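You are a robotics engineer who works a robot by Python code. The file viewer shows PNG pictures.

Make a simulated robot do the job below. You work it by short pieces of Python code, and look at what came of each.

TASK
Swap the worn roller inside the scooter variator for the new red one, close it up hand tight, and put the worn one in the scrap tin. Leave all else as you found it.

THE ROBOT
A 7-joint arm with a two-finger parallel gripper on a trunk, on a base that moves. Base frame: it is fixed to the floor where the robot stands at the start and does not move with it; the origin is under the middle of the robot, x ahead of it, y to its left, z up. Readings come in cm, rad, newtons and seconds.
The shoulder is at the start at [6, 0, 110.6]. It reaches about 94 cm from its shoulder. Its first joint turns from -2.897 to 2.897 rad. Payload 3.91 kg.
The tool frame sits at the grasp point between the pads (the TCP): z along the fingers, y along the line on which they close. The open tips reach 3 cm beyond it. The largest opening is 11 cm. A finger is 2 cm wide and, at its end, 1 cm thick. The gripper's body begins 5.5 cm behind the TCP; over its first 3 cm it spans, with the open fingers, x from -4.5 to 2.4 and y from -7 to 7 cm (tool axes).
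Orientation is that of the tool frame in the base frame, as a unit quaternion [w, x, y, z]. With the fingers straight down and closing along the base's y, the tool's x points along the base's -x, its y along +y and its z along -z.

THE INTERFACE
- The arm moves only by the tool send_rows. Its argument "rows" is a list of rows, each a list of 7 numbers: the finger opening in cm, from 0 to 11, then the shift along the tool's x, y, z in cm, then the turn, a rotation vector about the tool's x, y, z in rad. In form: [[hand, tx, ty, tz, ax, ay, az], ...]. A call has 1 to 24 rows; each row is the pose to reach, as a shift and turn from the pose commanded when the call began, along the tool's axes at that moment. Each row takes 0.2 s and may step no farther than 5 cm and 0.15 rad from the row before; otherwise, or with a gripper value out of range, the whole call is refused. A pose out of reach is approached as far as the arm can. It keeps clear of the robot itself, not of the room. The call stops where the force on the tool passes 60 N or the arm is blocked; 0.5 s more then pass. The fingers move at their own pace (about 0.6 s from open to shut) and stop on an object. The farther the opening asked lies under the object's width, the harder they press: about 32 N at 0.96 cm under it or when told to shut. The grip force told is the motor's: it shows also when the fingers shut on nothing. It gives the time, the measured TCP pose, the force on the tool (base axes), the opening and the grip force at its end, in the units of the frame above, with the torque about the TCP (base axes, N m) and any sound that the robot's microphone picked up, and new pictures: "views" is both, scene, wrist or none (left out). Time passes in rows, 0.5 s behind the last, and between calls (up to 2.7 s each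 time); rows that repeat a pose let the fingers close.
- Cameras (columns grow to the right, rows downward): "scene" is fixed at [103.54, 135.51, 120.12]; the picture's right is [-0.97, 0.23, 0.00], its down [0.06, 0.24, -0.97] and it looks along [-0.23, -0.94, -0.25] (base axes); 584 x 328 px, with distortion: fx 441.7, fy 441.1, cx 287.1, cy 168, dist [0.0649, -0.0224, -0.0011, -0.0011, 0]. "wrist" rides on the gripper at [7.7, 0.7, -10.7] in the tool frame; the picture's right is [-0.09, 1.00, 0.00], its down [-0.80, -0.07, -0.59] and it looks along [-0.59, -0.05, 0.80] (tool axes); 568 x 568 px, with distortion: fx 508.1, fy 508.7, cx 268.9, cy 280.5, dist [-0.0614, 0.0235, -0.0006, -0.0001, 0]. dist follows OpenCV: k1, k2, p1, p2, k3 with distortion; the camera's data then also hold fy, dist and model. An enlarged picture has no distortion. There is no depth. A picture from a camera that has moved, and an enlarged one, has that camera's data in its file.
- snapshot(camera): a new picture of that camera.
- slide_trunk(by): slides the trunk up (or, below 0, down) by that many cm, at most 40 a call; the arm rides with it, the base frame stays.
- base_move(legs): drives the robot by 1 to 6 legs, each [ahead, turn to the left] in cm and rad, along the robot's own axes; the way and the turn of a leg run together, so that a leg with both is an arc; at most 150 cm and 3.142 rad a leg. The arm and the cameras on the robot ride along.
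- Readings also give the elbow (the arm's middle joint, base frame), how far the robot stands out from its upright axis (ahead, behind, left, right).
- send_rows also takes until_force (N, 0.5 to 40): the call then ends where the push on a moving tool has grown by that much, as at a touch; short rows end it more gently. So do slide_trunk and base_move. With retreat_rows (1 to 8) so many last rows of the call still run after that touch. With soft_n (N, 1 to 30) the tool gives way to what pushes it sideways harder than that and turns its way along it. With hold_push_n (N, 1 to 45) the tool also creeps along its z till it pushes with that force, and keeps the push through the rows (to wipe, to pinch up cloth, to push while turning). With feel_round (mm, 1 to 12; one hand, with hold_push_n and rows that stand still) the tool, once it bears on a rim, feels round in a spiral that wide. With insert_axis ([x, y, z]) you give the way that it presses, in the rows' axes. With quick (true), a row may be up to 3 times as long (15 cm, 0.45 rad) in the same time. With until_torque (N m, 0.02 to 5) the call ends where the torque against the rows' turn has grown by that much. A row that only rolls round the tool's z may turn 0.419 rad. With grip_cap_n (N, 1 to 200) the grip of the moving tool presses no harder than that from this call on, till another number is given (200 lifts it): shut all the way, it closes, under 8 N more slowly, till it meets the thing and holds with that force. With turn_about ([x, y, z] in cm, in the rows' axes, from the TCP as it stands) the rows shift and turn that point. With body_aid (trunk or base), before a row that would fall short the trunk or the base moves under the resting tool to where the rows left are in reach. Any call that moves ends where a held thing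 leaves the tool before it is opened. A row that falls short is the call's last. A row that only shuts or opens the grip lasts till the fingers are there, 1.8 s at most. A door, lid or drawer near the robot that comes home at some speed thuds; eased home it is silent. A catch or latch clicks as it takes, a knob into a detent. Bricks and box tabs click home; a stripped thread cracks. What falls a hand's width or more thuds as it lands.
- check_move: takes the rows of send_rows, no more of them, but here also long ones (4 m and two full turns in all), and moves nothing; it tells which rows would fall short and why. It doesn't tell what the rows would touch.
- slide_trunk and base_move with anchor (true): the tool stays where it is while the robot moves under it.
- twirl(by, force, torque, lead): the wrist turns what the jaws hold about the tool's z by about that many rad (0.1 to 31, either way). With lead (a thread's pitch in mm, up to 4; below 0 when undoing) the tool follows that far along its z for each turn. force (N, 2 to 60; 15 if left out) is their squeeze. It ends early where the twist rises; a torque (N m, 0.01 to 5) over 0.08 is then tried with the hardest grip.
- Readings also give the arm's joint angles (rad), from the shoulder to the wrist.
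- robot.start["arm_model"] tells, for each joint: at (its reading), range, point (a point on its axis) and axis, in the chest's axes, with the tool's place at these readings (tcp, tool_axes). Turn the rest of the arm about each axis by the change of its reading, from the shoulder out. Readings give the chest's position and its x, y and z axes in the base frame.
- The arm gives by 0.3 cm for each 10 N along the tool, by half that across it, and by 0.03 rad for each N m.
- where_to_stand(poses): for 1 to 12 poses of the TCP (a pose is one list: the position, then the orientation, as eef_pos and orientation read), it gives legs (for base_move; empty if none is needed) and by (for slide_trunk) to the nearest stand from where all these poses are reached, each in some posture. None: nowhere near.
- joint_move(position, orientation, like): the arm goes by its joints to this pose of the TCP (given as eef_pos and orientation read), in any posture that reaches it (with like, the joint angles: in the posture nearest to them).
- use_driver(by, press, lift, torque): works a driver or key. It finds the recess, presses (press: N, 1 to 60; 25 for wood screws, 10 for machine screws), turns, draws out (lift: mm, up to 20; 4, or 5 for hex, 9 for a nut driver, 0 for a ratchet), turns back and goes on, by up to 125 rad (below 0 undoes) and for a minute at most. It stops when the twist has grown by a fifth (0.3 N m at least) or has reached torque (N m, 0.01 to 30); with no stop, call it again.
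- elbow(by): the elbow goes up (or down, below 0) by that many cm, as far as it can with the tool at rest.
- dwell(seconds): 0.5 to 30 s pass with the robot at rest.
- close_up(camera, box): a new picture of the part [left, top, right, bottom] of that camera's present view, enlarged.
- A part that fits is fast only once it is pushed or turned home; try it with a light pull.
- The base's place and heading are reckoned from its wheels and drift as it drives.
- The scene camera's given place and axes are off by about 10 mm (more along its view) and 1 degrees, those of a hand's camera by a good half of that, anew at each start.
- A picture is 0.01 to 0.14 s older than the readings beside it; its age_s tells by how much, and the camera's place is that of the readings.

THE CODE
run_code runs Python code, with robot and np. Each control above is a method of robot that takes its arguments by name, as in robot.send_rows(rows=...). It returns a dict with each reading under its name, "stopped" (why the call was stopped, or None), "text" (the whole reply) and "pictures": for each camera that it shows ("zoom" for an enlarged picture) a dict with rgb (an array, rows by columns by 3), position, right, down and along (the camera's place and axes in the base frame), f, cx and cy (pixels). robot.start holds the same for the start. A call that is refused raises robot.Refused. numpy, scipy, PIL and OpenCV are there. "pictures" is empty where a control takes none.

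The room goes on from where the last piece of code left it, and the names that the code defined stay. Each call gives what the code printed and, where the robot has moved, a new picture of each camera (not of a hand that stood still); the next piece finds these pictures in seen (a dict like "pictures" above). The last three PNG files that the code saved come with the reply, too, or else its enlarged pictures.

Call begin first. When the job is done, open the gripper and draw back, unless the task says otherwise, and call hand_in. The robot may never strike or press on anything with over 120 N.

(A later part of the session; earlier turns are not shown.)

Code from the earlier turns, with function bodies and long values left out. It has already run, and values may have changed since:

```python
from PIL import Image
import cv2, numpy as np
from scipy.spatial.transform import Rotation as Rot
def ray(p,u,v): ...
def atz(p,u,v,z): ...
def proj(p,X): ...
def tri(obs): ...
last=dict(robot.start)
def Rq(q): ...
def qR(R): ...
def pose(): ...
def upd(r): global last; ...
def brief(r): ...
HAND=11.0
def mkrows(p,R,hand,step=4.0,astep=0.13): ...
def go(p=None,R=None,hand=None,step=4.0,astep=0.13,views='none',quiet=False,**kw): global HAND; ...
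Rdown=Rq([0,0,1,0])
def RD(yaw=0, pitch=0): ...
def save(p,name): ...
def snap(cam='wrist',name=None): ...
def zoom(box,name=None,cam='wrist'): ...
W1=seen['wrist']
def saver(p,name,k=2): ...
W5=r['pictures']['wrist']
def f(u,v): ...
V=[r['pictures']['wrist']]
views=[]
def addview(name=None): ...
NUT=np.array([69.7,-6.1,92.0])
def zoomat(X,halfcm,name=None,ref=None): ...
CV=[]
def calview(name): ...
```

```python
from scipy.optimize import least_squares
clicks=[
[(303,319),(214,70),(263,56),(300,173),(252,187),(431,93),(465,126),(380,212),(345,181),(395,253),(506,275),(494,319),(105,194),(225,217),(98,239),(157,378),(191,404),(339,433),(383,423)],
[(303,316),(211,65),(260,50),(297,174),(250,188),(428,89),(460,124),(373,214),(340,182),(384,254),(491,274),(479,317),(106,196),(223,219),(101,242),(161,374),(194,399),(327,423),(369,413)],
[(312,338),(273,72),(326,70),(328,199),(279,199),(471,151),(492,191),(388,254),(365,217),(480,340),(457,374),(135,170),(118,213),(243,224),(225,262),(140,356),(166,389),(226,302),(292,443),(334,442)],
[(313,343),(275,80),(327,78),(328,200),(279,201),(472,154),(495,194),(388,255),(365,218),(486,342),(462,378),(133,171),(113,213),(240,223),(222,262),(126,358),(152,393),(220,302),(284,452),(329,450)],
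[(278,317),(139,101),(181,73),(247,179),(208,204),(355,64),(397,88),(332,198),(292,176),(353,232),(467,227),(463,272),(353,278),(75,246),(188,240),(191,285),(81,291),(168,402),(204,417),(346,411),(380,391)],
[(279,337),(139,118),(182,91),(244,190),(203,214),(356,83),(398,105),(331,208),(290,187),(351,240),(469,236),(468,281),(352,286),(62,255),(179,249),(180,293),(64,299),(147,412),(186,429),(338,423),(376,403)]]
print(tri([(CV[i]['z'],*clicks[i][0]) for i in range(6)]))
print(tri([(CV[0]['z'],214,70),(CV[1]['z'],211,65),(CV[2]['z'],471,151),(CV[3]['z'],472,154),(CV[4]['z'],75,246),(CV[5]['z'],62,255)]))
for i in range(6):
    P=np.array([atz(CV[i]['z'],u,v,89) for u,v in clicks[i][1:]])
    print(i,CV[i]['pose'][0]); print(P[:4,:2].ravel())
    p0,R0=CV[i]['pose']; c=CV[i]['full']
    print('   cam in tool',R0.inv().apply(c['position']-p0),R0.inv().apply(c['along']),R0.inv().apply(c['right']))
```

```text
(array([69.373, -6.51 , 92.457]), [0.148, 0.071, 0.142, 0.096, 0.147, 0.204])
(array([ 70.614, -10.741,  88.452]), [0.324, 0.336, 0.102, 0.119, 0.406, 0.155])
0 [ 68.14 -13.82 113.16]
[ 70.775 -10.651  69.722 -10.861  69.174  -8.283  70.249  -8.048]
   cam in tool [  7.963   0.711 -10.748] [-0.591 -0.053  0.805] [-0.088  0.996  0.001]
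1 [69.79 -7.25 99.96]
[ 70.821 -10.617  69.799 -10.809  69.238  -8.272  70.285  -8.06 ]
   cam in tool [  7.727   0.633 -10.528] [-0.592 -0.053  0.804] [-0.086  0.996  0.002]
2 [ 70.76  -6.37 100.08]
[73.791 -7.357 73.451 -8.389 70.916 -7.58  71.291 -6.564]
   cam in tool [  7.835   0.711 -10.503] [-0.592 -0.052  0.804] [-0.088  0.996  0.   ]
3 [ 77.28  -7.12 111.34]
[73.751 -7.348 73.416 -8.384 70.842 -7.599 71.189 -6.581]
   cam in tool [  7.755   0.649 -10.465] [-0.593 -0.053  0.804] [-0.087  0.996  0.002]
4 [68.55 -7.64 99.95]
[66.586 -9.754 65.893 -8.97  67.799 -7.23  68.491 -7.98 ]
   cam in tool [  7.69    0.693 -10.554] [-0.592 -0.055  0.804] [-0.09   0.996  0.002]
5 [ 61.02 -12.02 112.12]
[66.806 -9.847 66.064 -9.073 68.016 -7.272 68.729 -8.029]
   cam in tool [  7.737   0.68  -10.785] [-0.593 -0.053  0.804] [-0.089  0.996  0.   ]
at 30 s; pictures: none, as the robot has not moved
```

```python
r=robot.snapshot(camera='wrist'); print(r.keys()); print(r['text'])
for i in range(2):
    r=upd(robot.dwell(seconds=0.5)); p=snap(); print(r['eef_pos'],r['orientation'],p['position'],p['along'],r['joint angles'])
ims=[]
for i in range(6):
    s=1 if i%2==0 else -1
    r=upd(robot.send_rows(rows=[[11,0,0,s*1.0,0,0,0]]*2,views='wrist')); p=r['pictures']['wrist']
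    p0,R0=pose()
    print(r['eef_pos'],r['orientation'],p['position'],R0.inv().apply(p['position']-p0),r['joint angles'],r['chest position'])
    ims.append(p)
g=[cv2.cvtColor(p['rgb'],cv2.COLOR_RGB2GRAY)[100:280,240:420].astype(np.float32) for p in ims]
for i in range(2,6): print(i,cv2.phaseCorrelate(g[i%2].copy(),g[i].copy(),cv2.createHanningWindow((180,180),cv2.CV_32F)))
```

```text
dict_keys(['stopped', 'text', 'taken', 'pictures'])
taken
[61.01, -12.03, 112.09] [0.001, -0.131, 0.991, 0.003] [ 53.28 -13.57 122.76] [ 0.588  0.108 -0.801] [0.351, 0.572, 0.192, 1.496, -0.11, 1.084, -0.4]
[61.01, -12.03, 112.09] [0.002, -0.131, 0.991, 0.003] [ 53.27 -13.58 122.76] [ 0.588  0.109 -0.801] [0.351, 0.572, 0.194, 1.496, -0.11, 1.084, -0.4]
[60.98, -11.99, 111.14] [0.002, -0.131, 0.991, 0.003] [ 53.3  -13.55 121.57] [  7.772   0.546 -10.464] [0.349, 0.586, 0.19, 1.504, -0.112, 1.061, -0.398] [0.03, -0.07, 115.72]
[61.05, -12.15, 112.09] [0.002, -0.131, 0.991, 0.003] [ 53.34 -13.57 122.77] [  7.763   0.69  -10.713] [0.349, 0.576, 0.192, 1.491, -0.11, 1.086, -0.401] [0.05, -0.07, 115.72]
[61.06, -11.97, 111.05] [0.002, -0.132, 0.991, 0.003] [ 53.33 -13.46 121.52] [  7.801   0.642 -10.504] [0.346, 0.586, 0.19, 1.503, -0.112, 1.061, -0.398] [0.03, -0.07, 115.72]
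[61.07, -11.92, 111.94] [0.001, -0.131, 0.991, 0.003] [ 53.4  -13.46 122.68] [  7.777   0.567 -10.759] [0.347, 0.576, 0.19, 1.492, -0.11, 1.082, -0.4] [0.07, -0.08, 115.72]
[61.09, -12.1, 111.13] [0.002, -0.131, 0.991, 0.003] [ 53.3  -13.57 121.74] [  7.854   0.662 -10.644] [0.347, 0.586, 0.188, 1.504, -0.112, 1.059, -0.4] [0.07, -0.09, 115.72]
[60.82, -12.15, 112.1] [0.002, -0.131, 0.991, 0.003] [ 53.18 -13.39 122.7 ] [  7.649   0.845 -10.632] [0.347, 0.572, 0.19, 1.496, -0.108, 1.082, -0.401] [0.03, -0.07, 115.72]
2 ((-1.3494756365662397, -0.43367805033562945), 0.9346478279726005)
3 ((-0.9328941511249838, 0.09041579088260221), 0.9171572426219046)
4 ((-0.10472272796677373, -0.1933613943586323), 0.9217101470335031)
5 ((-0.8645176114401067, 1.3663463120387718), 0.9091860277858781)
at 34 s; pictures: scene, wrist
```

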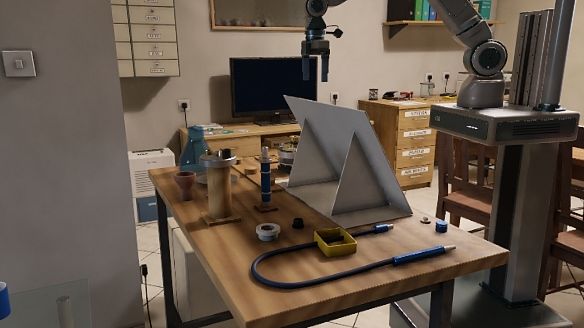

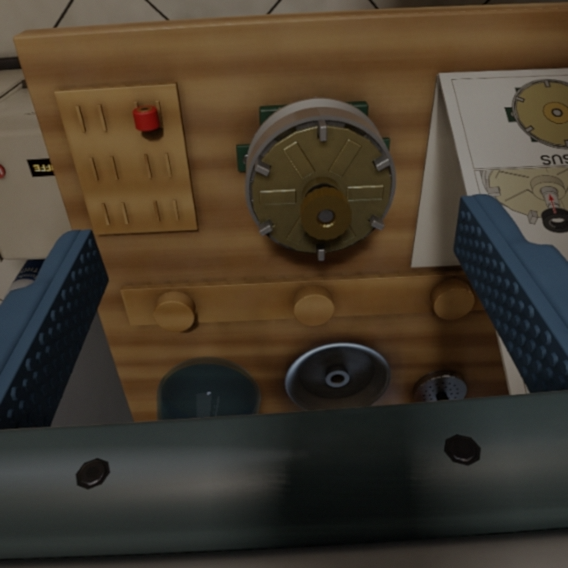

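```python
def camR(p): 
    M=np.stack([p['right'],p['down'],p['along']],1); U,_,Vt=np.linalg.svd(M); return Rot.from_matrix(U@Vt)
Rs=[(c['pose'][1].inv()*camR(c['full'])) for c in CV]+[Rdown.inv()*camR(robot.start['pictures']['wrist'])]
RTC0=Rot.concatenate(Rs).mean(); TTC0=np.array([7.75,0.68,-10.63])
print(RTC0.as_matrix())
def toolpose_from(p,eef=None):
    R=camR(p)*RTC0.inv(); t=np.array(p['position'])-R.apply(TTC0)
    if eef is not None: t=(t+np.array(eef))/2
    return t,R
def pin(p,Rc,tc,X):
    c=Rc.inv().apply(np.atleast_2d(X)-tc)
    return np.stack([p['cx']+p['f']*c[:,0]/c[:,2],p['cy']+p['f']*c[:,1]/c[:,2]],1)
def platepts(m):
    cx,cy,z,ph,r0,r1,hw,zs=m
    P=[[cx,cy,zs]]
    for k in range(6):
        a=ph+k*np.pi/3; e=np.array([np.cos(a),np.sin(a)]); n=np.array([-e[1],e[0]])
        for r_ in (r0,r1):
            for s in(-1,1): P.append([*(np.array([cx,cy])+e*r_+n*s*hw),z])
    return np.array(P)
m0=np.array([69.4,-6.5,88.8,np.radians(103),1.7,4.3,0.53,92.3])
TP=[toolpose_from(c['full'],c['pose'][0]) for c in CV]
idx=[]
for i in range(6):
    t,R=TP[i]; uv=pin(CV[i]['z'],R*RTC0,t+R.apply(TTC0),platepts(m0))
    idx.append([0]+[1+int(np.argmin(np.linalg.norm(uv[1:]-np.array(c),axis=1))) for c in clicks[i][1:]])
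    print(len(set(idx[-1])),len(idx[-1]))
def res(x):
    m=x[:8]; dt=x[8:11]; dw=x[11:14]; out=[dt/0.5,dw/0.01]
    P=platepts(m)
    for i in range(6):
        e=x[14+6*i:20+6*i]; t,R=TP[i]; t=t+e[:3]; R=Rot.from_rotvec(e[3:])*R
        uv=pin(CV[i]['z'],R*Rot.from_rotvec(dw)*RTC0,t+R.apply(TTC0+dt),P[idx[i]])
        out+=[((uv-np.array(clicks[i]))/1.2).ravel(),e[:3]/0.06,e[3:]/0.0015]
    return np.concatenate(out)
s=least_squares(res,np.r_[m0,np.zeros(6+36)],loss='soft_l1')
cov=np.linalg.inv(s.jac.T@s.jac); sd=np.sqrt(np.diag(cov))
print(s.x[:8],sd[:8]);print(s.x[8:11],sd[8:11]);print(np.degrees(s.x[11:14]),np.degrees(sd[11:14]));print(s.x[14:].reshape(6,6)); print(np.std(s.fun))
```

```text
[[-0.088 -0.801 -0.592]
 [ 0.996 -0.07  -0.053]
 [ 0.001 -0.594  0.804]]
19 19
19 19
20 20
20 20
21 21
21 21
[69.442 -6.473 88.068  1.786  1.952  4.658  0.548 91.288] [0.042 0.039 0.533 0.008 0.013 0.028 0.005 0.527]
[ 0.401 -0.222  0.008] [0.106 0.106 0.499]
[-0.426  0.316  0.443] [0.143 0.161 0.446]
[[ 0.038  0.007 -0.018 -0.    -0.    -0.001]
 [-0.006  0.018  0.068  0.001  0.    -0.   ]
 [-0.029 -0.066 -0.057 -0.     0.     0.   ]
 [ 0.027  0.026 -0.039  0.    -0.001 -0.001]
 [ 0.036  0.01   0.07   0.    -0.     0.001]
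 [-0.148 -0.014  0.001 -0.     0.     0.   ]]
0.722941291650984
at 34 s; pictures: none, as the robot has not moved
```

```python
p=seen['wrist']
for n,uv,z in [('edge1',(17,36),80.5),('edge2',(560,10),80.5),('restR',(176,312),82.5),('restM',(314,307),82.5),('restL',(452,301),82.5),('vase',(205,395),85),('red',(147,119),82)]:
    print(n,atz(p,*uv,z))
print('edge',atz(W5,0,20,80.5),atz(W5,300,0,80.5))
print('rests',tri([(p,176,312),(V[0],155,285),(W1,194,298)]),tri([(p,314,307),(V[0],288,280),(W1,288,309)]),tri([(p,452,301),(V[0],422,274),(W1,377,319)]))
print(robot.where_to_stand(poses=[[84,-16,86]+qR(RD(15)),[84,-16,100]+qR(RD(15)),[69.4,-6.5,105]+qR(RD(15)),[69,-20,84]+qR(RD(15))])['text'])
zoom([380,60,584,328],'a.png',cam='scene')
```

```text
edge1 [ 64.204 -31.009  80.5  ]
edge2 [55.091  9.658 80.5  ]
restR [ 88.246 -16.695  82.5  ]
restM [85.146 -2.773 82.5  ]
restL [81.966 11.069 82.5  ]
vase [ 97.656 -12.509  85.   ]
red [ 68.581 -20.483  82.   ]
edge [50.568 30.393 80.5  ] [45.682 52.495 80.5  ]
rests (array([ 88.906, -16.858,  81.987]), [0.195, 0.057, 0.14]) (array([85.778, -2.645, 81.87 ]), [0.116, 0.077, 0.039]) (array([82.477, 11.554, 81.824]), [0.062, 0.124, 0.151])
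legs: [[22.5, 0.0]]
by: 0.0
at 34 s; pictures: scene, wrist, a.png
```

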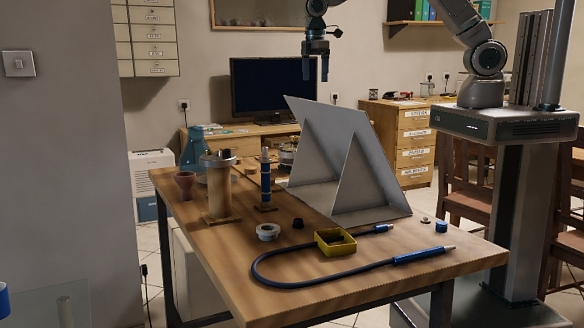

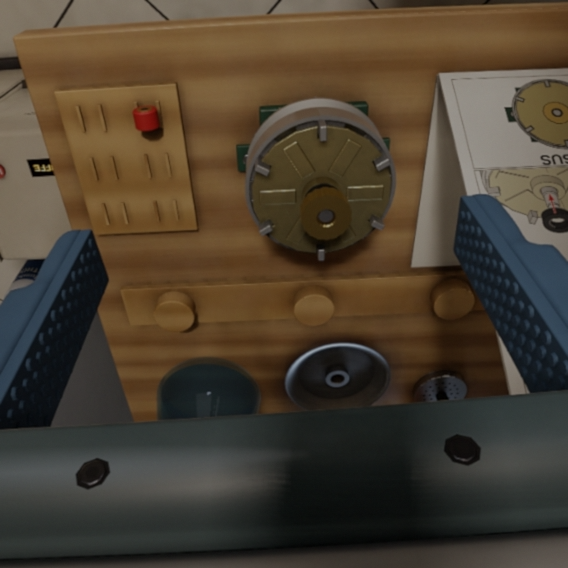

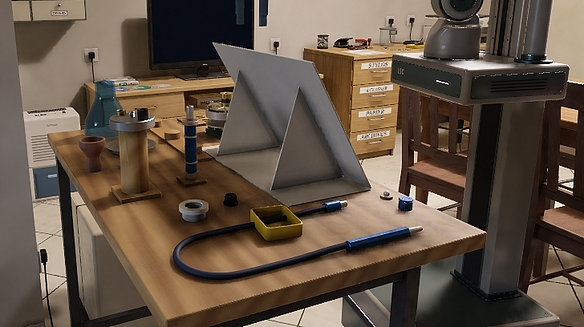

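```python
go([46,-12,116],RD(15,0))
r=upd(robot.base_move(legs=[[20,0]])); print(r['text'])
```

```text
t 35.7 pos [46.26, -12.05, 115.73] q [-0.001, -0.133, 0.991, -0.001] F [-0.2, 0.3, 0.4] T [0.0, 0.0, 0.02] w 11.0 gf 0.1 stop None
clock: 37.5
eef_pos: [66.47, -11.97, 115.74]
orientation: [-0.002, -0.131, 0.991, 0.0]
ft_force: [0.9, 0.2, 0.2]
wrist_torque: [-0.03, 0.03, 0.01]
gripper_width: 11.0
gripper_force: 0.0
joint angles: [0.452, 0.19, 0.185, 1.965, -0.044, 0.993, -0.51]
elbow: [36.02, -4.27, 152.51]
trunk travel left (down, up): [-60.2, 0.8]
robot x, y, heading: [20.11, 0.07, 0.0]
stands out: [51.7, 25.0, 25.8, 25.8]
chest position: [20.21, -0.07, 115.76]
chest axes: [[1.0, -0.0008, -0.0007], [0.0008, 1.0, 0.0], [0.0007, 0.0, 1.0]]
at 38 s; pictures: scene, wrist
```

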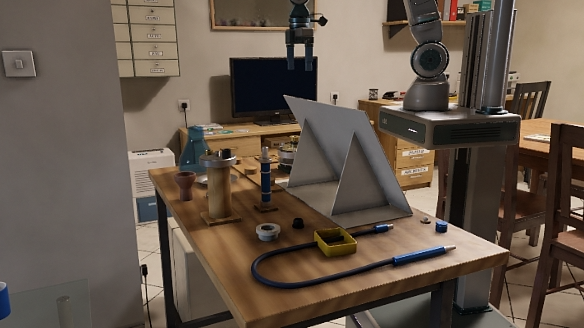

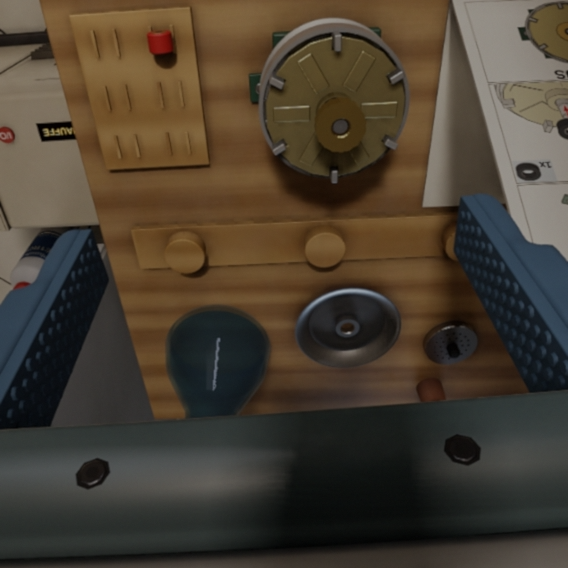

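```python
CMD=list(pose())
def meas(r):
    return np.array(r['eef_pos'],float),Rq(r['orientation'])
def rows_to(p,R,hand,step=4.0,astep=0.13,base=None):
    p0,R0=base if base is not None else CMD
    d=R0.inv().apply(np.array(p,float)-p0); rv=(R0.inv()*R).as_rotvec()
    n=max(1,int(np.ceil(max(np.linalg.norm(d)/step,np.linalg.norm(rv)/astep)-1e-9)))
    return [[float(hand)]+[float(x) for x in d*i/n]+[float(x) for x in rv*i/n] for i in range(1,n+1)]
def send(rows,views='none',gain=0.25,**kw):
    global CMD
    r=upd(robot.send_rows(rows=rows,views=views,**kw))
    p0,R0=CMD; l=rows[-1]
    pe=p0+R0.apply(l[1:4]); Re=R0*Rot.from_rotvec(l[4:7])
    pm,Rm=meas(r)
    special=any(k in kw for k in('soft_n','hold_push_n','feel_round','turn_about','body_aid'))
    if r['stopped'] or special or np.linalg.norm(pm-pe)>0.6 or (Rm*Re.inv()).magnitude()>0.03:
        CMD=[pm,Rm]; r['resync']=True
    else:
        if np.linalg.norm(r['ft_force'])>3.5: gain=0
        CMD=[pe+gain*(pm-pe),Rot.from_rotvec(gain*(Rm*Re.inv()).as_rotvec())*Re]
    return r
def go(p=None,R=None,hand=None,step=4.0,astep=0.13,views='none',quiet=False,hold=1,**kw):
    global HAND
    if p is None:p=CMD[0].copy()
    if R is None:R=CMD[1]
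    if hand is not None: HAND=hand
    for _ in range(10):
        rows=rows_to(p,R,HAND,step,astep)
        rows=rows+[rows[-1]]*hold
        more=len(rows)>24
        r=send(rows[:24],views=views if not more else 'none',**kw)
        if r['stopped'] or not more: break
    if not quiet or r['stopped'] or r.get('resync'):
        brief(r)
        for l in r['text'].split('\n'):
            if any(w in l for w in('sound','short','heard','click','thud')): print('   !!',l)
    return r
def grip(w,n=4,**kw):
    global HAND
    HAND=w
    r=send([[float(w),0,0,0,0,0,0]]*n,gain=0,**kw); brief(r); return r
FI={}
go([66,-12,114],RD(15))
ims=[]
for w in (11,6,3,0):
    r=grip(w); p=snap(); FI[w]=dict(w=r['gripper_width'],full=p)
    if w==11:
        FI[w]['zl']=zoom([45,205,145,305]); FI[w]['zr']=zoom([415,175,515,275])
    if w==3: FI[w]['z']=zoom([180,165,380,365],'b.png')
    if w==0: FI[w]['z']=zoom([220,185,340,305],'c.png')
Image.fromarray(np.hstack([FI[11]['zl']['rgb'],FI[11]['zr']['rgb']])).save('a.png')
```

```text
t 38.1 pos [65.98, -12.01, 114.17] q [-0.002, -0.131, 0.991, 0.0] F [-0.2, -0.6, -0.1] T [0.03, -0.04, -0.03] w 11.0 gf 0.1 stop None
t 39.0 pos [65.99, -12.01, 114.19] q [-0.002, -0.131, 0.991, 0.0] F [-0.2, -0.3, -0.9] T [0.04, 0.0, -0.02] w 11.0 gf 0.0 stop None
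t 40.4 pos [66.0, -12.0, 114.18] q [-0.002, -0.131, 0.991, 0.0] F [-0.4, -0.2, -0.1] T [-0.02, 0.03, -0.01] w 6.0 gf 0.1 stop None
t 41.6 pos [66.0, -12.0, 114.17] q [-0.002, -0.131, 0.991, 0.0] F [0.1, -0.3, -0.7] T [0.0, 0.04, -0.01] w 3.02 gf 0.1 stop None
t 42.8 pos [66.02, -12.13, 114.2] q [-0.002, -0.131, 0.991, 0.0] F [0.7, 0.1, 0.3] T [-0.01, -0.01, 0.0] w 0.0 gf 23.4 stop None
at 43 s; pictures: scene, wrist, b.png, c.png, a.png
```

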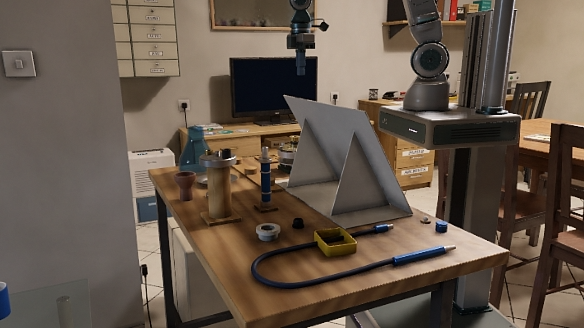

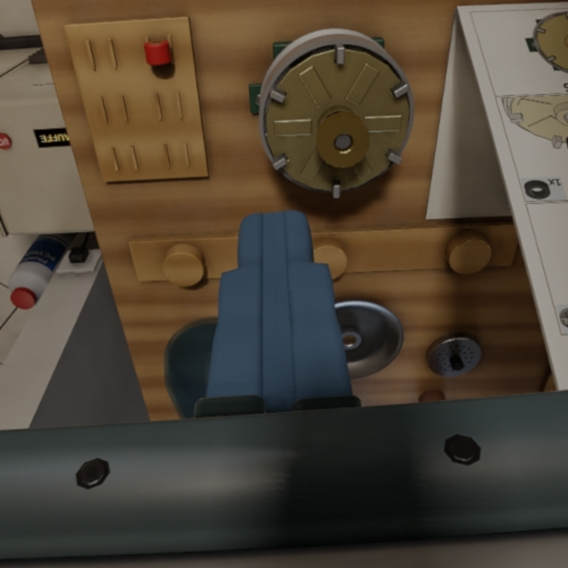

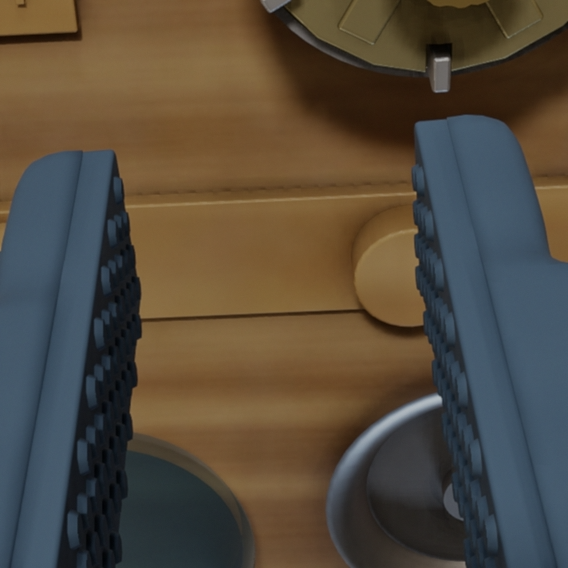

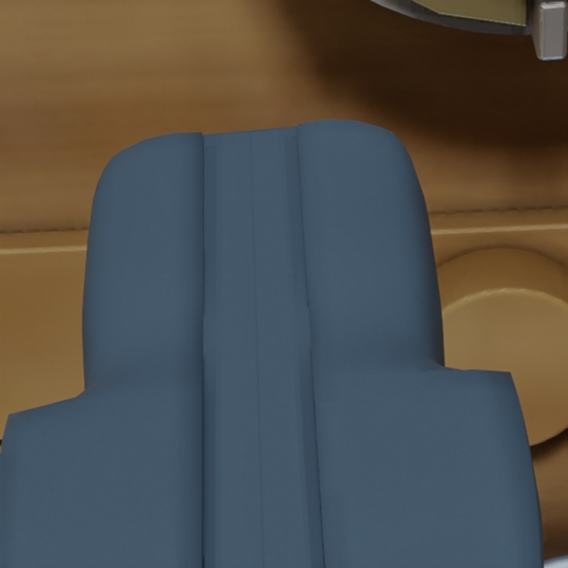

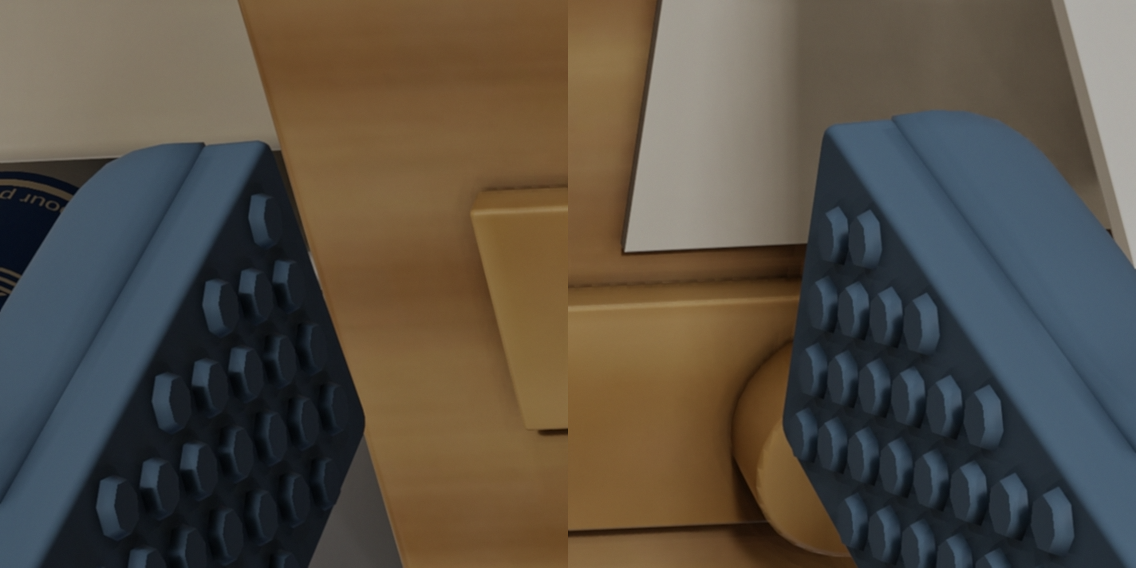

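```python
fobs=[(FI[11]['zl'],'s',-1,11,(204,143)),(FI[11]['zr'],'s',1,11,(324,116)),(FI[3]['z'],'s',-1,3.02,(82,151)),(FI[3]['z'],'s',1,3.02,(447,118)),(FI[0]['z'],'s',-1,0,(203,133)),(FI[0]['z'],'s',1,0,(298,126)),
(FI[11]['zl'],'n',-1,11,(268,142)),(FI[11]['zr'],'n',1,11,(259,126)),(FI[11]['zl'],'f',-1,11,(367,424)),(FI[11]['zr'],'f',1,11,(215,431)),(FI[3]['z'],'n',-1,3.02,(114,150)),(FI[3]['z'],'n',1,3.02,(415,122))]
def fres(dt,dw,g):
    a,e1,e2,a2=g; out=[]
    for p,k,s_,w,uv in fobs:
        X={'s':[a2,s_*(w/2+e1),3.0],'n':[a,s_*(w/2+e2),3.0],'f':[-a,s_*(w/2+e2),3.0]}[k]
        out.append((pin(p,Rot.from_rotvec(dw)*RTC0,TTC0+dt,np.array(X))[0]-uv)/1.5)
    return np.concatenate(out)
def res2(x): return np.concatenate([res(x[:50]),fres(x[8:11],x[11:14],x[50:54])])
s2=least_squares(res2,np.r_[s.x,1,0.3,0.05,1],loss='soft_l1')
cov=np.linalg.inv(s2.jac.T@s2.jac); sd=np.sqrt(np.diag(cov))
print(s2.x[:8],sd[:8]);print(s2.x[8:11],sd[8:11]);print(np.degrees(s2.x[11:14]),np.degrees(sd[11:14]));print(s2.x[50:]);print(s2.x[14:50].reshape(6,6)); print(s2.fun[-24:])
```

```text
[69.428 -6.465 87.728  1.783  1.947  4.647  0.547 90.94 ] [0.034 0.036 0.125 0.001 0.009 0.018 0.004 0.107]
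[ 0.363 -0.167  0.42 ] [0.051 0.033 0.052]
[-0.408  0.309  0.574] [0.092 0.148 0.063]
[ 0.948  0.317 -0.016  0.972]
[[ 0.039  0.011 -0.024 -0.    -0.    -0.001]
 [ 0.008  0.009  0.081  0.     0.    -0.   ]
 [-0.021 -0.035 -0.044 -0.     0.     0.   ]
 [ 0.023  0.033 -0.044  0.    -0.001 -0.001]
 [ 0.015 -0.01   0.082 -0.     0.     0.001]
 [-0.17  -0.008 -0.003  0.     0.     0.   ]]
[ 0.821  0.234  0.044  0.28   4.642 -0.586 -4.881  0.376 -2.668  0.005  1.819 -1.431 -0.751 -0.221 -0.269  0.199 -0.207  0.466  0.693 -0.22   4.585 -0.504
 -5.052  0.988]
at 43 s; pictures: none, as the robot has not moved
```

```python
def fres(dt,dw,g):
    a,e1,e2,a2,w0=g; out=[]
    for p,k,s_,w,uv in fobs:
        if w==0:w=w0
        X={'s':[a2,s_*(w/2+e1),3.0],'n':[a,s_*(w/2+e2),3.0],'f':[-a,s_*(w/2+e2),3.0]}[k]
        out.append((pin(p,Rot.from_rotvec(dw)*RTC0,TTC0+dt,np.array(X))[0]-uv)/1.5)
    return np.concatenate(out)
def res2(x): return np.concatenate([res(x[:50]),fres(x[8:11],x[11:14],x[50:55])])
s2=least_squares(res2,np.r_[s.x,1,0.3,0.05,1,0],loss='soft_l1')
cov=np.linalg.inv(s2.jac.T@s2.jac); sd=np.sqrt(np.diag(cov))
print(s2.x[:8],sd[:8]);print(s2.x[8:11],sd[8:11]);print(np.degrees(s2.x[11:14]),np.degrees(sd[11:14]));print(s2.x[50:]);print(s2.fun[-24:])
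DT=s2.x[8:11].copy();DW=s2.x[11:14].copy();PM=s2.x[:8].copy()
def fix(p,tp=None):
    q=dict(p)
    t,R=tp if tp is not None else toolpose_from(p)
    Rc=(R*Rot.from_rotvec(DW)*RTC0).as_matrix()
    q['position']=t+R.apply(TTC0+DT);q['right'],q['down'],q['along']=Rc.T; q['tp']=(t,R)
    return q
def besttp(p):
    t,R=toolpose_from(p); pm,Rm=pose()
    if np.linalg.norm(last['ft_force'])>3.5: return (t+pm)/2,R
    return (t+pm+CMD[0])/3,R
def view(X,halfcm,name=None):
    p=snap(); tp=besttp(p); pf=fix(p,tp)
    z=fix(zoomat(X,halfcm,name,pf),tp); z['full']=pf; z['raw']=p
    return z
grip(8)
C2=[]
VC=np.array([69.43,-6.47,89.0])
go([68.5,-7.5,99],RD(15)); C2.append(view(VC,6.2,'a.png'))
go([62,-8.5,97],RD(15,22)); C2.append(view(VC,6.2,'b.png'))
go([68,-12,104],RD(50,10),quiet=True)
go([69.4,-12.5,96],RD(90,22)); C2.append(view(VC,6.2,'c.png'))
```

```text
[69.423 -6.477 87.748  1.783  1.963  4.686  0.551 90.974] [0.041 0.039 0.126 0.001 0.009 0.018 0.004 0.109]
[ 0.535 -0.159  0.187] [0.041 0.027 0.035]
[-0.409  0.218  0.569] [0.08  0.142 0.056]
[ 0.967  0.428  0.084  0.989 -0.253]
[ 0.637  0.328  0.499  0.429 -0.051 -0.105  0.083  0.007 -0.277 -0.099 -0.342 -1.12  -0.462 -0.37  -0.363  0.185  0.174  0.248  0.46  -0.303  0.149 -0.15
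 -0.397  0.539]
t 44.2 pos [66.03, -12.12, 114.19] q [-0.002, -0.131, 0.991, -0.001] F [0.2, 0.6, 0.0] T [-0.01, -0.01, 0.01] w 8.04 gf 0.1 stop None
t 45.7 pos [68.6, -7.54, 99.22] q [-0.002, -0.131, 0.991, 0.0] F [0.4, -0.5, 0.4] T [0.03, -0.01, 0.0] w 8.04 gf 0.1 stop None
t 46.9 pos [62.26, -8.73, 96.93] q [0.191, -0.129, 0.973, 0.024] F [-0.7, -0.5, 0.1] T [0.0, -0.03, 0.05] w 8.04 gf 0.1 stop None
t 50.2 pos [69.4, -12.58, 95.95] q [0.137, -0.693, 0.695, 0.135] F [-0.6, 0.4, 0.4] T [-0.01, -0.01, 0.01] w 8.04 gf 0.2 stop None
at 50 s; pictures: scene, wrist, a.png, b.png, c.png
```

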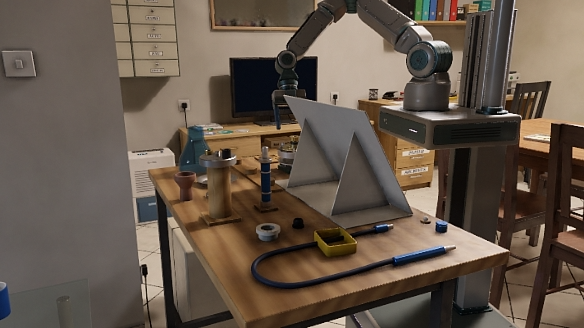

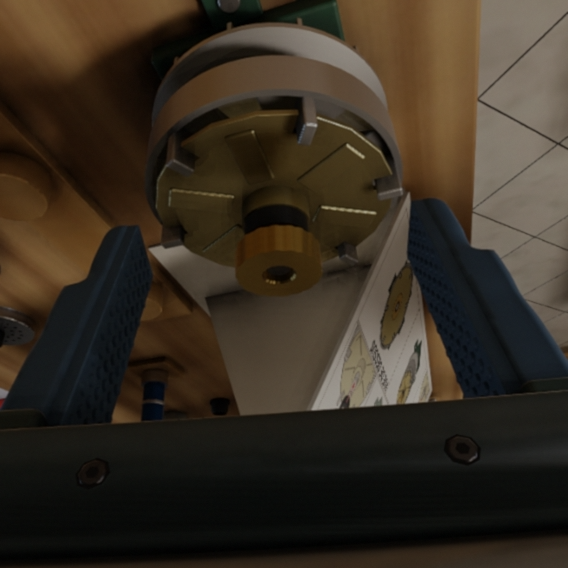

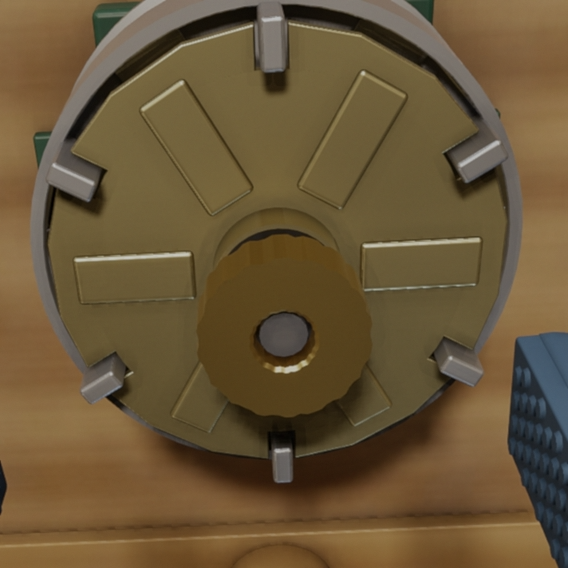

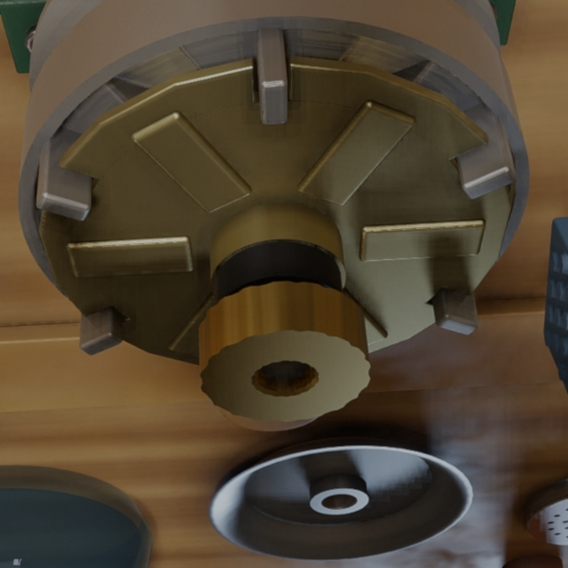

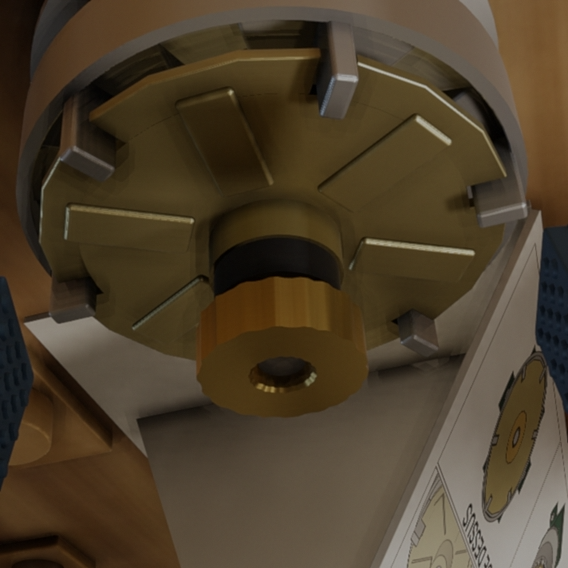

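```python
cl2=[[(140,109),(183,80),(253,190),(213,215),(363,70),(407,96),(340,208),(299,187),(362,244),(481,238),(478,285),(363,290),(74,258),(192,252),(194,298),(80,303),(172,416),(209,432),(355,426),(390,405)],
[(133,136),(176,112),(251,192),(213,211),(369,101),(414,119),(341,205),(299,189),(362,228),(484,221),(478,255),(363,259),(68,245),(189,238),(191,270),(76,276)],
[(177,102),(232,89),(273,182),(227,194),(417,114),(452,141),(319,187),(365,239),(475,252),(66,205),(194,219),(65,238)]]
idx2=[]
for i in range(3):
    uv=proj(C2[i],platepts(PM)); idx2.append([1+int(np.argmin(np.linalg.norm(uv[1:]-np.array(c),axis=1))) for c in cl2[i]])
    print(len(set(idx2[-1])),len(idx2[-1]),(uv[idx2[-1]]-cl2[i]).mean(0))
def res3(x):
    out=[res2(x[:55])]; m=x[:8].copy(); m[:2]+=x[55:57]; m[3]+=x[57]; P=platepts(m); dt=x[8:11];dw=x[11:14]
    out.append([x[57]/0.005])
    for i in range(3):
        e=x[58+6*i:64+6*i]; t,R=C2[i]['tp']; t=t+e[:3]; R=Rot.from_rotvec(e[3:])*R
        uv=pin(C2[i],R*Rot.from_rotvec(dw)*RTC0,t+R.apply(TTC0+dt),P[idx2[i]])
        out+=[((uv-np.array(cl2[i]))/1.5).ravel(),e[:3]/0.05,e[3:]/0.0015]
    return np.concatenate(out)
s3=least_squares(res3,np.r_[s2.x,np.zeros(21)],loss='soft_l1')
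cov=np.linalg.inv(s3.jac.T@s3.jac); sd=np.sqrt(np.diag(cov))
print(s3.x[:8],sd[:8]);print(s3.x[8:11],sd[8:11]);print(np.degrees(s3.x[11:14]),np.degrees(sd[11:14]));print(s3.x[50:58]);print(s3.x[58:].reshape(3,6))
DT=s3.x[8:11].copy();DW=s3.x[11:14].copy();PM=s3.x[:8].copy();PM[:2]+=s3.x[55:57];PM[3]+=s3.x[57]
for i in range(3):
    e=s3.x[58+6*i:64+6*i]; t,R=C2[i]['tp']; C2[i]['ref']=fix(C2[i],(t+e[:3],Rot.from_rotvec(e[3:])*R))
def circ(c,r,z,n=90):
    a=np.linspace(0,2*np.pi,n); return np.stack([c[0]+r*np.cos(a),c[1]+r*np.sin(a),np.full(n,z)],1)
def overlay(p,curves,name,scale=2,gamma=1.0):
    im=(255*(p['rgb']/255.)**gamma).astype(np.uint8)
    im=cv2.resize(im,None,fx=scale,fy=scale,interpolation=cv2.INTER_CUBIC)
    cols=[(0,255,0),(255,0,255),(0,255,255),(255,80,80),(255,255,255),(80,120,255)]
    for k,c in enumerate(curves):
        uv=(proj(p,c)+0.5)*scale-0.5
        for u,v in uv: 
            if np.isfinite(u) and abs(u)<1e4 and abs(v)<1e4: cv2.circle(im,(int(round(u)),int(round(v))),1,cols[k%6],-1)
    if name: Image.fromarray(im).save(name)
    return im
def onaxis(p,u,v,c):
    o,d=ray(p,u,v); t=np.dot(np.array(c[:2])-o[:2],d[:2])/np.dot(d[:2],d[:2]); return o+t*d
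print('nut top',onaxis(C2[1]['ref'],285,376,PM),onaxis(C2[2]['ref'],283,371,PM))
print(PM)
```

```text
20 20 [ 3.232 -6.613]
16 16 [ 3.159 -8.43 ]
12 12 [ 5.548 -3.679]
[69.432 -6.498 87.828  1.784  1.957  4.673  0.549 91.048] [0.044 0.038 0.06  0.001 0.007 0.011 0.003 0.056]
[ 0.532 -0.163  0.179] [0.035 0.027 0.033]
[-0.423  0.24   0.563] [0.078 0.118 0.055]
[ 0.967  0.43   0.086  0.989 -0.256  0.129 -0.012  0.001]
[[ 0.007  0.015  0.003  0.     0.    -0.   ]
 [-0.026  0.008  0.002  0.     0.001 -0.   ]
 [ 0.017 -0.025 -0.004 -0.    -0.     0.   ]]
nut top [69.561 -6.514 91.259] [69.559 -6.51  91.242]
[69.56  -6.51  87.828  1.784  1.957  4.673  0.549 91.048]
at 50 s; pictures: none, as the robot has not moved
```

```python
p=C2[1]['ref']; AX=PM[:2].copy()
def rz(p,u,v,r,c=None):
    # near-side intersection of ray with a cylinder radius r about axis
    c=AX if c is None else c
    o,d=ray(p,u,v); oo=o[:2]-c; a=d[:2]@d[:2]; b=oo@d[:2]; t=(-b-np.sqrt(b*b-a*(oo@oo-r*r)))/a; return (o+t*d)[2]
for n,uv,z in [('nutL',(201,378),91.25),('nutR',(370,373),91.25)]:
    print(n,np.linalg.norm(atz(p,*uv,z)[:2]-AX))
print('nut top near',rz(p,283,331,1.7),'nut bot',rz(p,281,283,1.7),'hub top',rz(p,279,240,1.45),'hub bot',rz(p,277,203,1.45))
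overlay(p,[circ(AX,1.7,91.25),circ(AX,1.7,90.05),circ(AX,1.4,88.95),circ(AX,1.4,87.75),circ(AX,5.35,87.75),circ(AX,5.9,87.3)],'a.png',gamma=0.7);
```

```text
nutL 1.775835968017615
nutR 1.7979634458917995
nut top near 91.28264070407612 nut bot 90.09557215235458 hub top 88.76495288182537 hub bot 87.73305072902782
at 50 s; pictures: a.png
```

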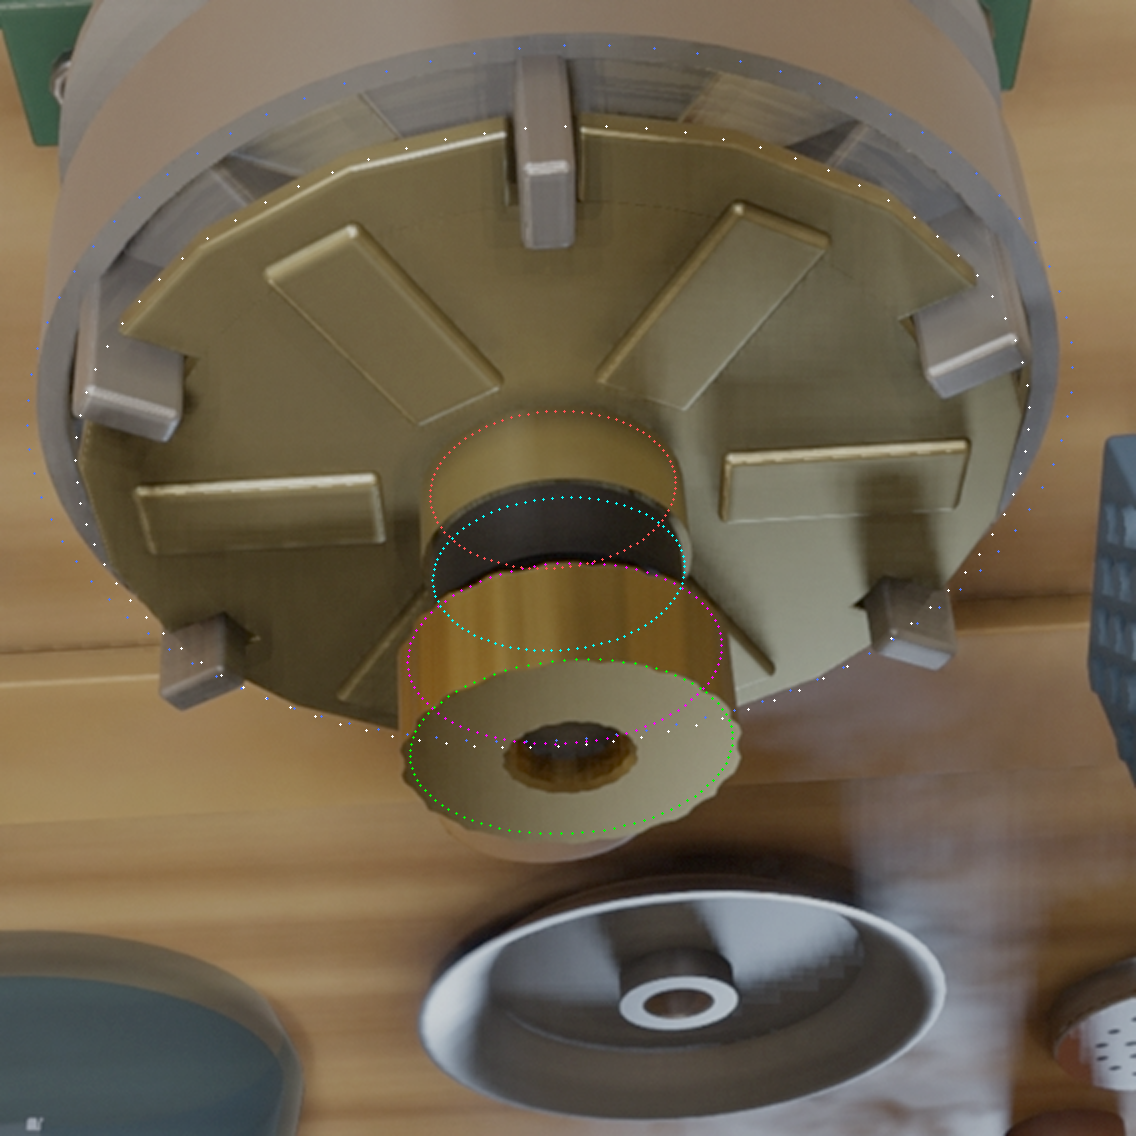

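```python
go([69.5,-9,101],RD(70,8),quiet=True)
go([AX[0],AX[1],97],RD(45),hand=5.5)
go([AX[0],AX[1],93.1],RD(45),step=1.5,until_force=6)
z=view([*AX,90.5],4.5)
t,R=z['tp']; print(t,R.as_rotvec())
overlay(z,[circ(AX,1.8,91.27),circ(t,1.8,91.27),circ(AX,1.8,90.1)],'a.png',gamma=0.7);
```

```text
t 52.9 pos [69.49, -6.59, 97.05] q [-0.001, -0.384, 0.923, 0.0] F [0.0, 0.3, 0.2] T [0.04, -0.02, -0.01] w 5.52 gf 0.0 stop None
t 55.0 pos [69.59, -6.55, 93.03] q [-0.001, -0.384, 0.923, 0.0] F [0.2, 0.1, -0.5] T [-0.05, -0.04, -0.02] w 5.52 gf 0.1 stop None
[69.579 -6.544 93.077] [ 1.206 -2.899 -0.   ]
at 55 s; pictures: scene, wrist, a.png
```

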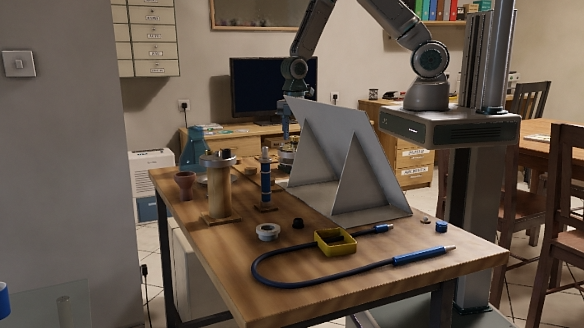

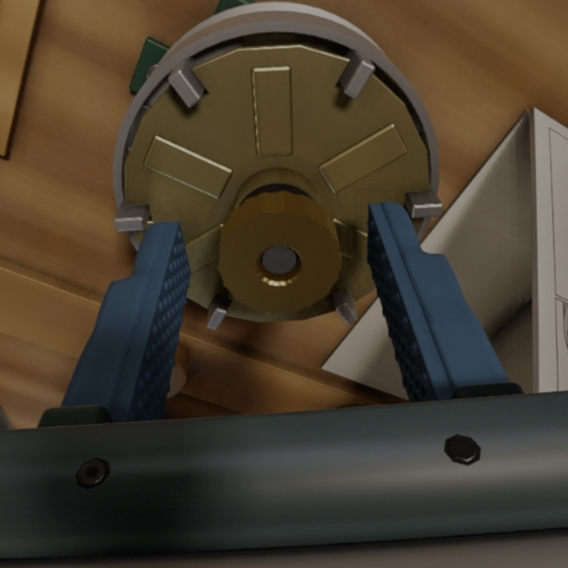

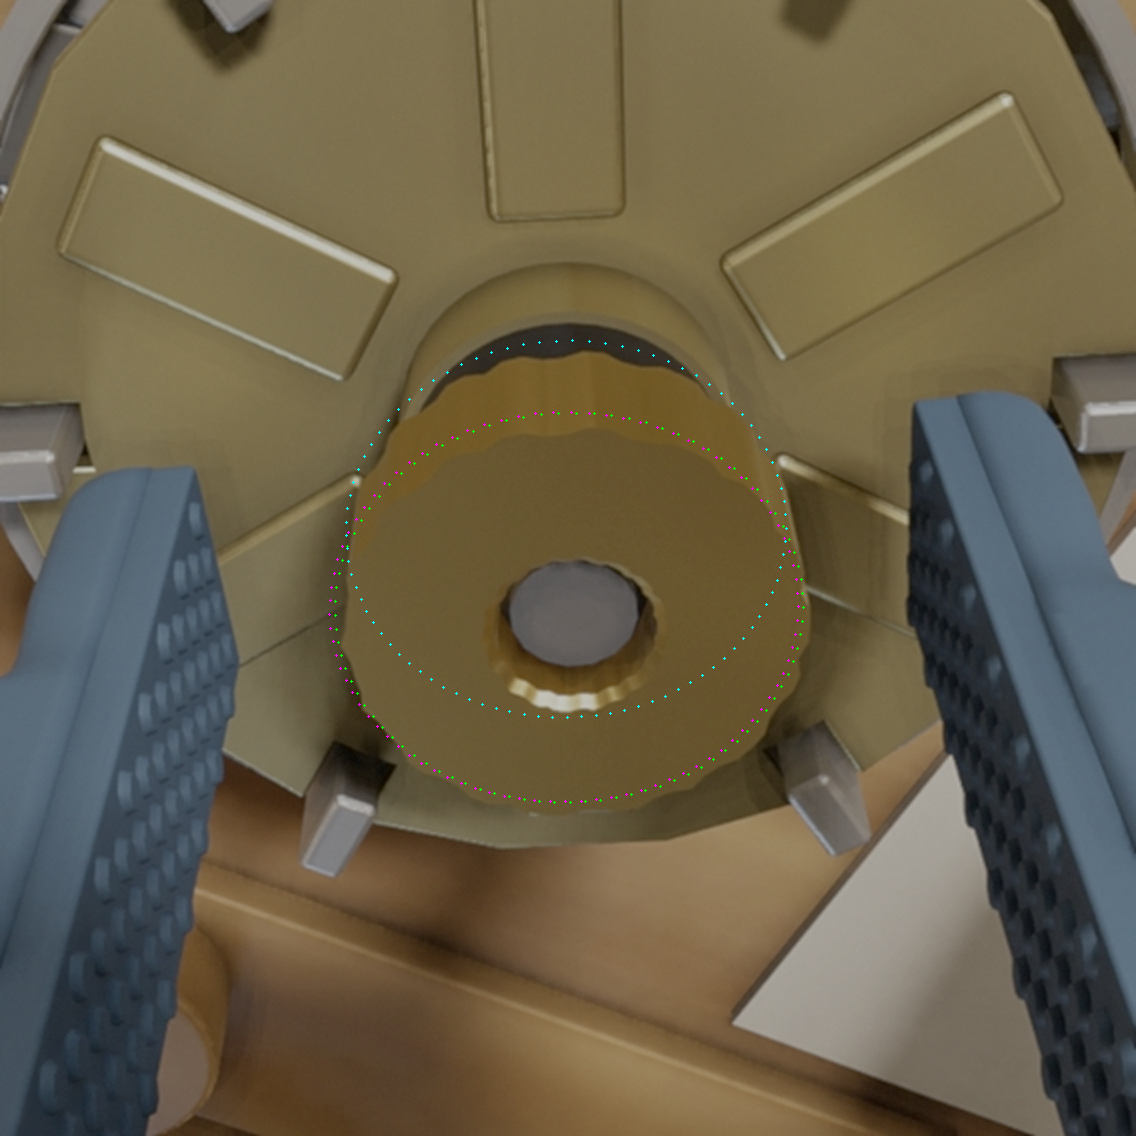

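```python
def locate(z,cl,scale=2,P=None,rotsd=0.002):
    P=platepts(PM)[1:] if P is None else P
    cl=(np.array(cl,float)+0.5)/scale-0.5
    uv=proj(z,P); ii=[int(np.argmin(np.linalg.norm(uv-c,axis=1))) for c in cl]
    t0,R0=z['tp']
    def f_(e):
        R=Rot.from_rotvec(e[3:])*R0;t=t0+e[:3]
        return np.r_[((pin(z,R*Rot.from_rotvec(DW)*RTC0,t+R.apply(TTC0+DT),P[ii])-cl)/1.5).ravel(),e[:3]/0.3,e[3:]/rotsd]
    s_=least_squares(f_,np.zeros(6),loss='soft_l1'); print('shift',s_.x,'rms',np.std(s_.fun[:-6])*1.5,'tool',t0+s_.x[:3])
    return t0+s_.x[:3],Rot.from_rotvec(s_.x[3:])*R0
tp=locate(z,[(492,220),(624,216),(102,138),(58,250),(343,380),(398,275),(1008,93),(1064,200),(784,360),(720,263),(355,478),(782,456)])
z2=fix(z,tp)
print(onaxis(z2,573/2,635/2,AX),atz(z2,573/2,635/2,91.27),onaxis(z2,573/2,613/2,AX))
print(last['joint angles'])
```

```text
shift [-0.016 -0.072 -0.046  0.     0.    -0.   ] rms 0.917418618308291 tool [69.563 -6.616 93.03 ]
[69.567 -6.517 91.331] [69.598 -6.489 91.27 ] [69.562 -6.512 91.028]
[0.438, 0.677, 0.354, 2.065, -0.492, 0.482, -0.503]
at 55 s; pictures: none, as the robot has not moved
```

```python
CMD[0]=CMD[0]*0+tp[0]
go([AX[0],AX[1],93.1],RD(45))
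r=grip(0,n=6)
for k in range(6):
    r=send([[0,0,0,0,0,0,-0.04],[0,0,0,0,0,0,-0.04]],gain=0); brief(r)
```

```text
t 55.4 pos [69.64, -6.48, 93.16] q [-0.001, -0.384, 0.923, 0.0] F [0.3, -0.5, 0.4] T [-0.01, -0.05, -0.02] w 5.52 gf 0.1 stop None
t 57.0 pos [69.64, -6.46, 93.16] q [-0.001, -0.384, 0.923, 0.0] F [1.1, -0.1, -0.2] T [0.0, 0.03, 0.0] w 3.49 gf 31.5 stop None
t 57.5 pos [69.64, -6.46, 93.16] q [-0.001, -0.396, 0.918, 0.0] F [-1.2, 0.4, -0.9] T [0.01, 0.0, -0.26] w 3.49 gf 31.5 stop None
t 58.1 pos [69.66, -6.44, 93.16] q [-0.001, -0.416, 0.91, -0.001] F [0.3, -0.3, 0.4] T [-0.02, 0.03, -0.19] w 3.49 gf 30.8 stop None
t 58.6 pos [69.59, -6.4, 93.12] q [-0.001, -0.434, 0.901, -0.001] F [0.0, 1.0, 0.1] T [0.0, 0.0, -0.17] w 3.47 gf 30.8 stop None
t 59.1 pos [69.58, -6.4, 93.12] q [-0.001, -0.453, 0.891, -0.001] F [0.7, -0.7, 0.9] T [0.02, 0.02, -0.05] w 3.44 gf 29.9 stop None
t 59.6 pos [69.58, -6.4, 93.12] q [-0.001, -0.467, 0.884, 0.001] F [-0.2, 0.5, 0.9] T [0.0, 0.02, -0.31] w 3.44 gf 29.1 stop None
t 60.4 pos [69.58, -6.39, 93.12] q [0.0, -0.486, 0.874, 0.0] F [0.7, 1.2, -0.1] T [-0.01, -0.03, -0.31] w 3.45 gf 29.5 stop None
at 60 s; pictures: scene, wrist
```

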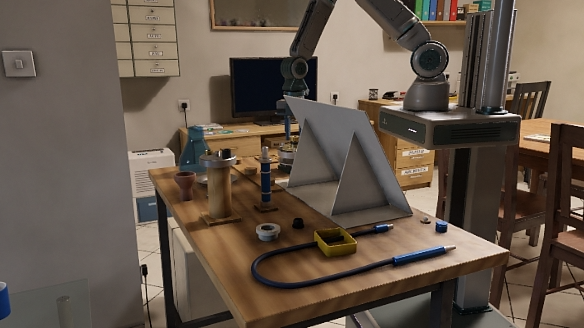

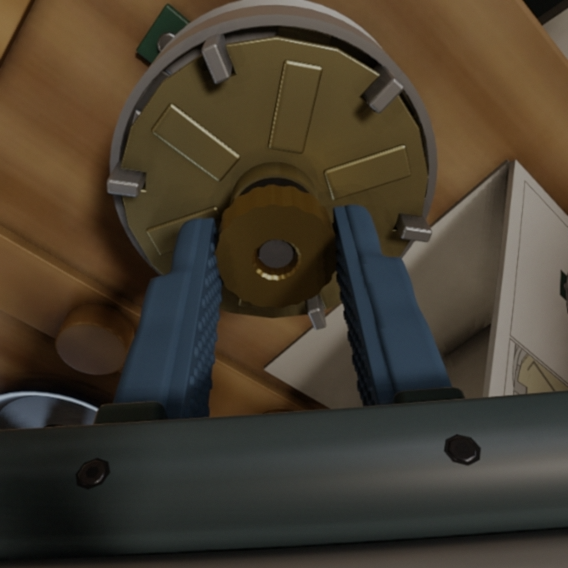

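```python
ims=[zoom([205,175,345,315])['rgb']]
for k in range(3):
    for j in range(2):
        r=send([[0,0,0,0,0,0,-0.04],[0,0,0,0,0,0,-0.04]],gain=0); brief(r)
    ims.append(zoom([205,175,345,315])['rgb'])
def gam(im,g=0.6): return (255*(im/255.)**g).astype(np.uint8)
Image.fromarray(gam(np.vstack([np.hstack(ims[:2]),np.hstack(ims[2:])]))).save('a.png')
```

```text
t 60.8 pos [69.58, -6.39, 93.12] q [0.0, -0.502, 0.865, -0.001] F [-0.3, 0.1, 0.0] T [0.01, -0.01, -0.3] w 3.45 gf 29.4 stop None
t 61.4 pos [69.57, -6.39, 93.12] q [0.0, -0.522, 0.853, -0.002] F [1.5, 1.2, -1.0] T [0.01, 0.01, -0.31] w 3.45 gf 29.3 stop None
t 62.2 pos [69.57, -6.39, 93.12] q [-0.001, -0.537, 0.843, 0.0] F [-0.7, -1.1, 0.2] T [0.0, -0.03, -0.27] w 3.45 gf 29.0 stop None
t 62.8 pos [69.56, -6.39, 93.12] q [-0.001, -0.555, 0.832, 0.0] F [3.2, 1.1, -0.4] T [-0.04, 0.05, -0.22] w 3.45 gf 29.0 stop None
t 63.3 pos [69.56, -6.39, 93.12] q [-0.001, -0.571, 0.821, -0.001] F [1.7, -0.1, 0.0] T [0.0, -0.02, -0.22] w 3.45 gf 29.4 stop None
t 63.8 pos [69.56, -6.39, 93.13] q [-0.001, -0.587, 0.809, -0.001] F [0.8, 0.8, 0.9] T [0.0, -0.02, -0.21] w 3.45 gf 28.6 stop None
at 64 s; pictures: scene, wrist, a.png
```

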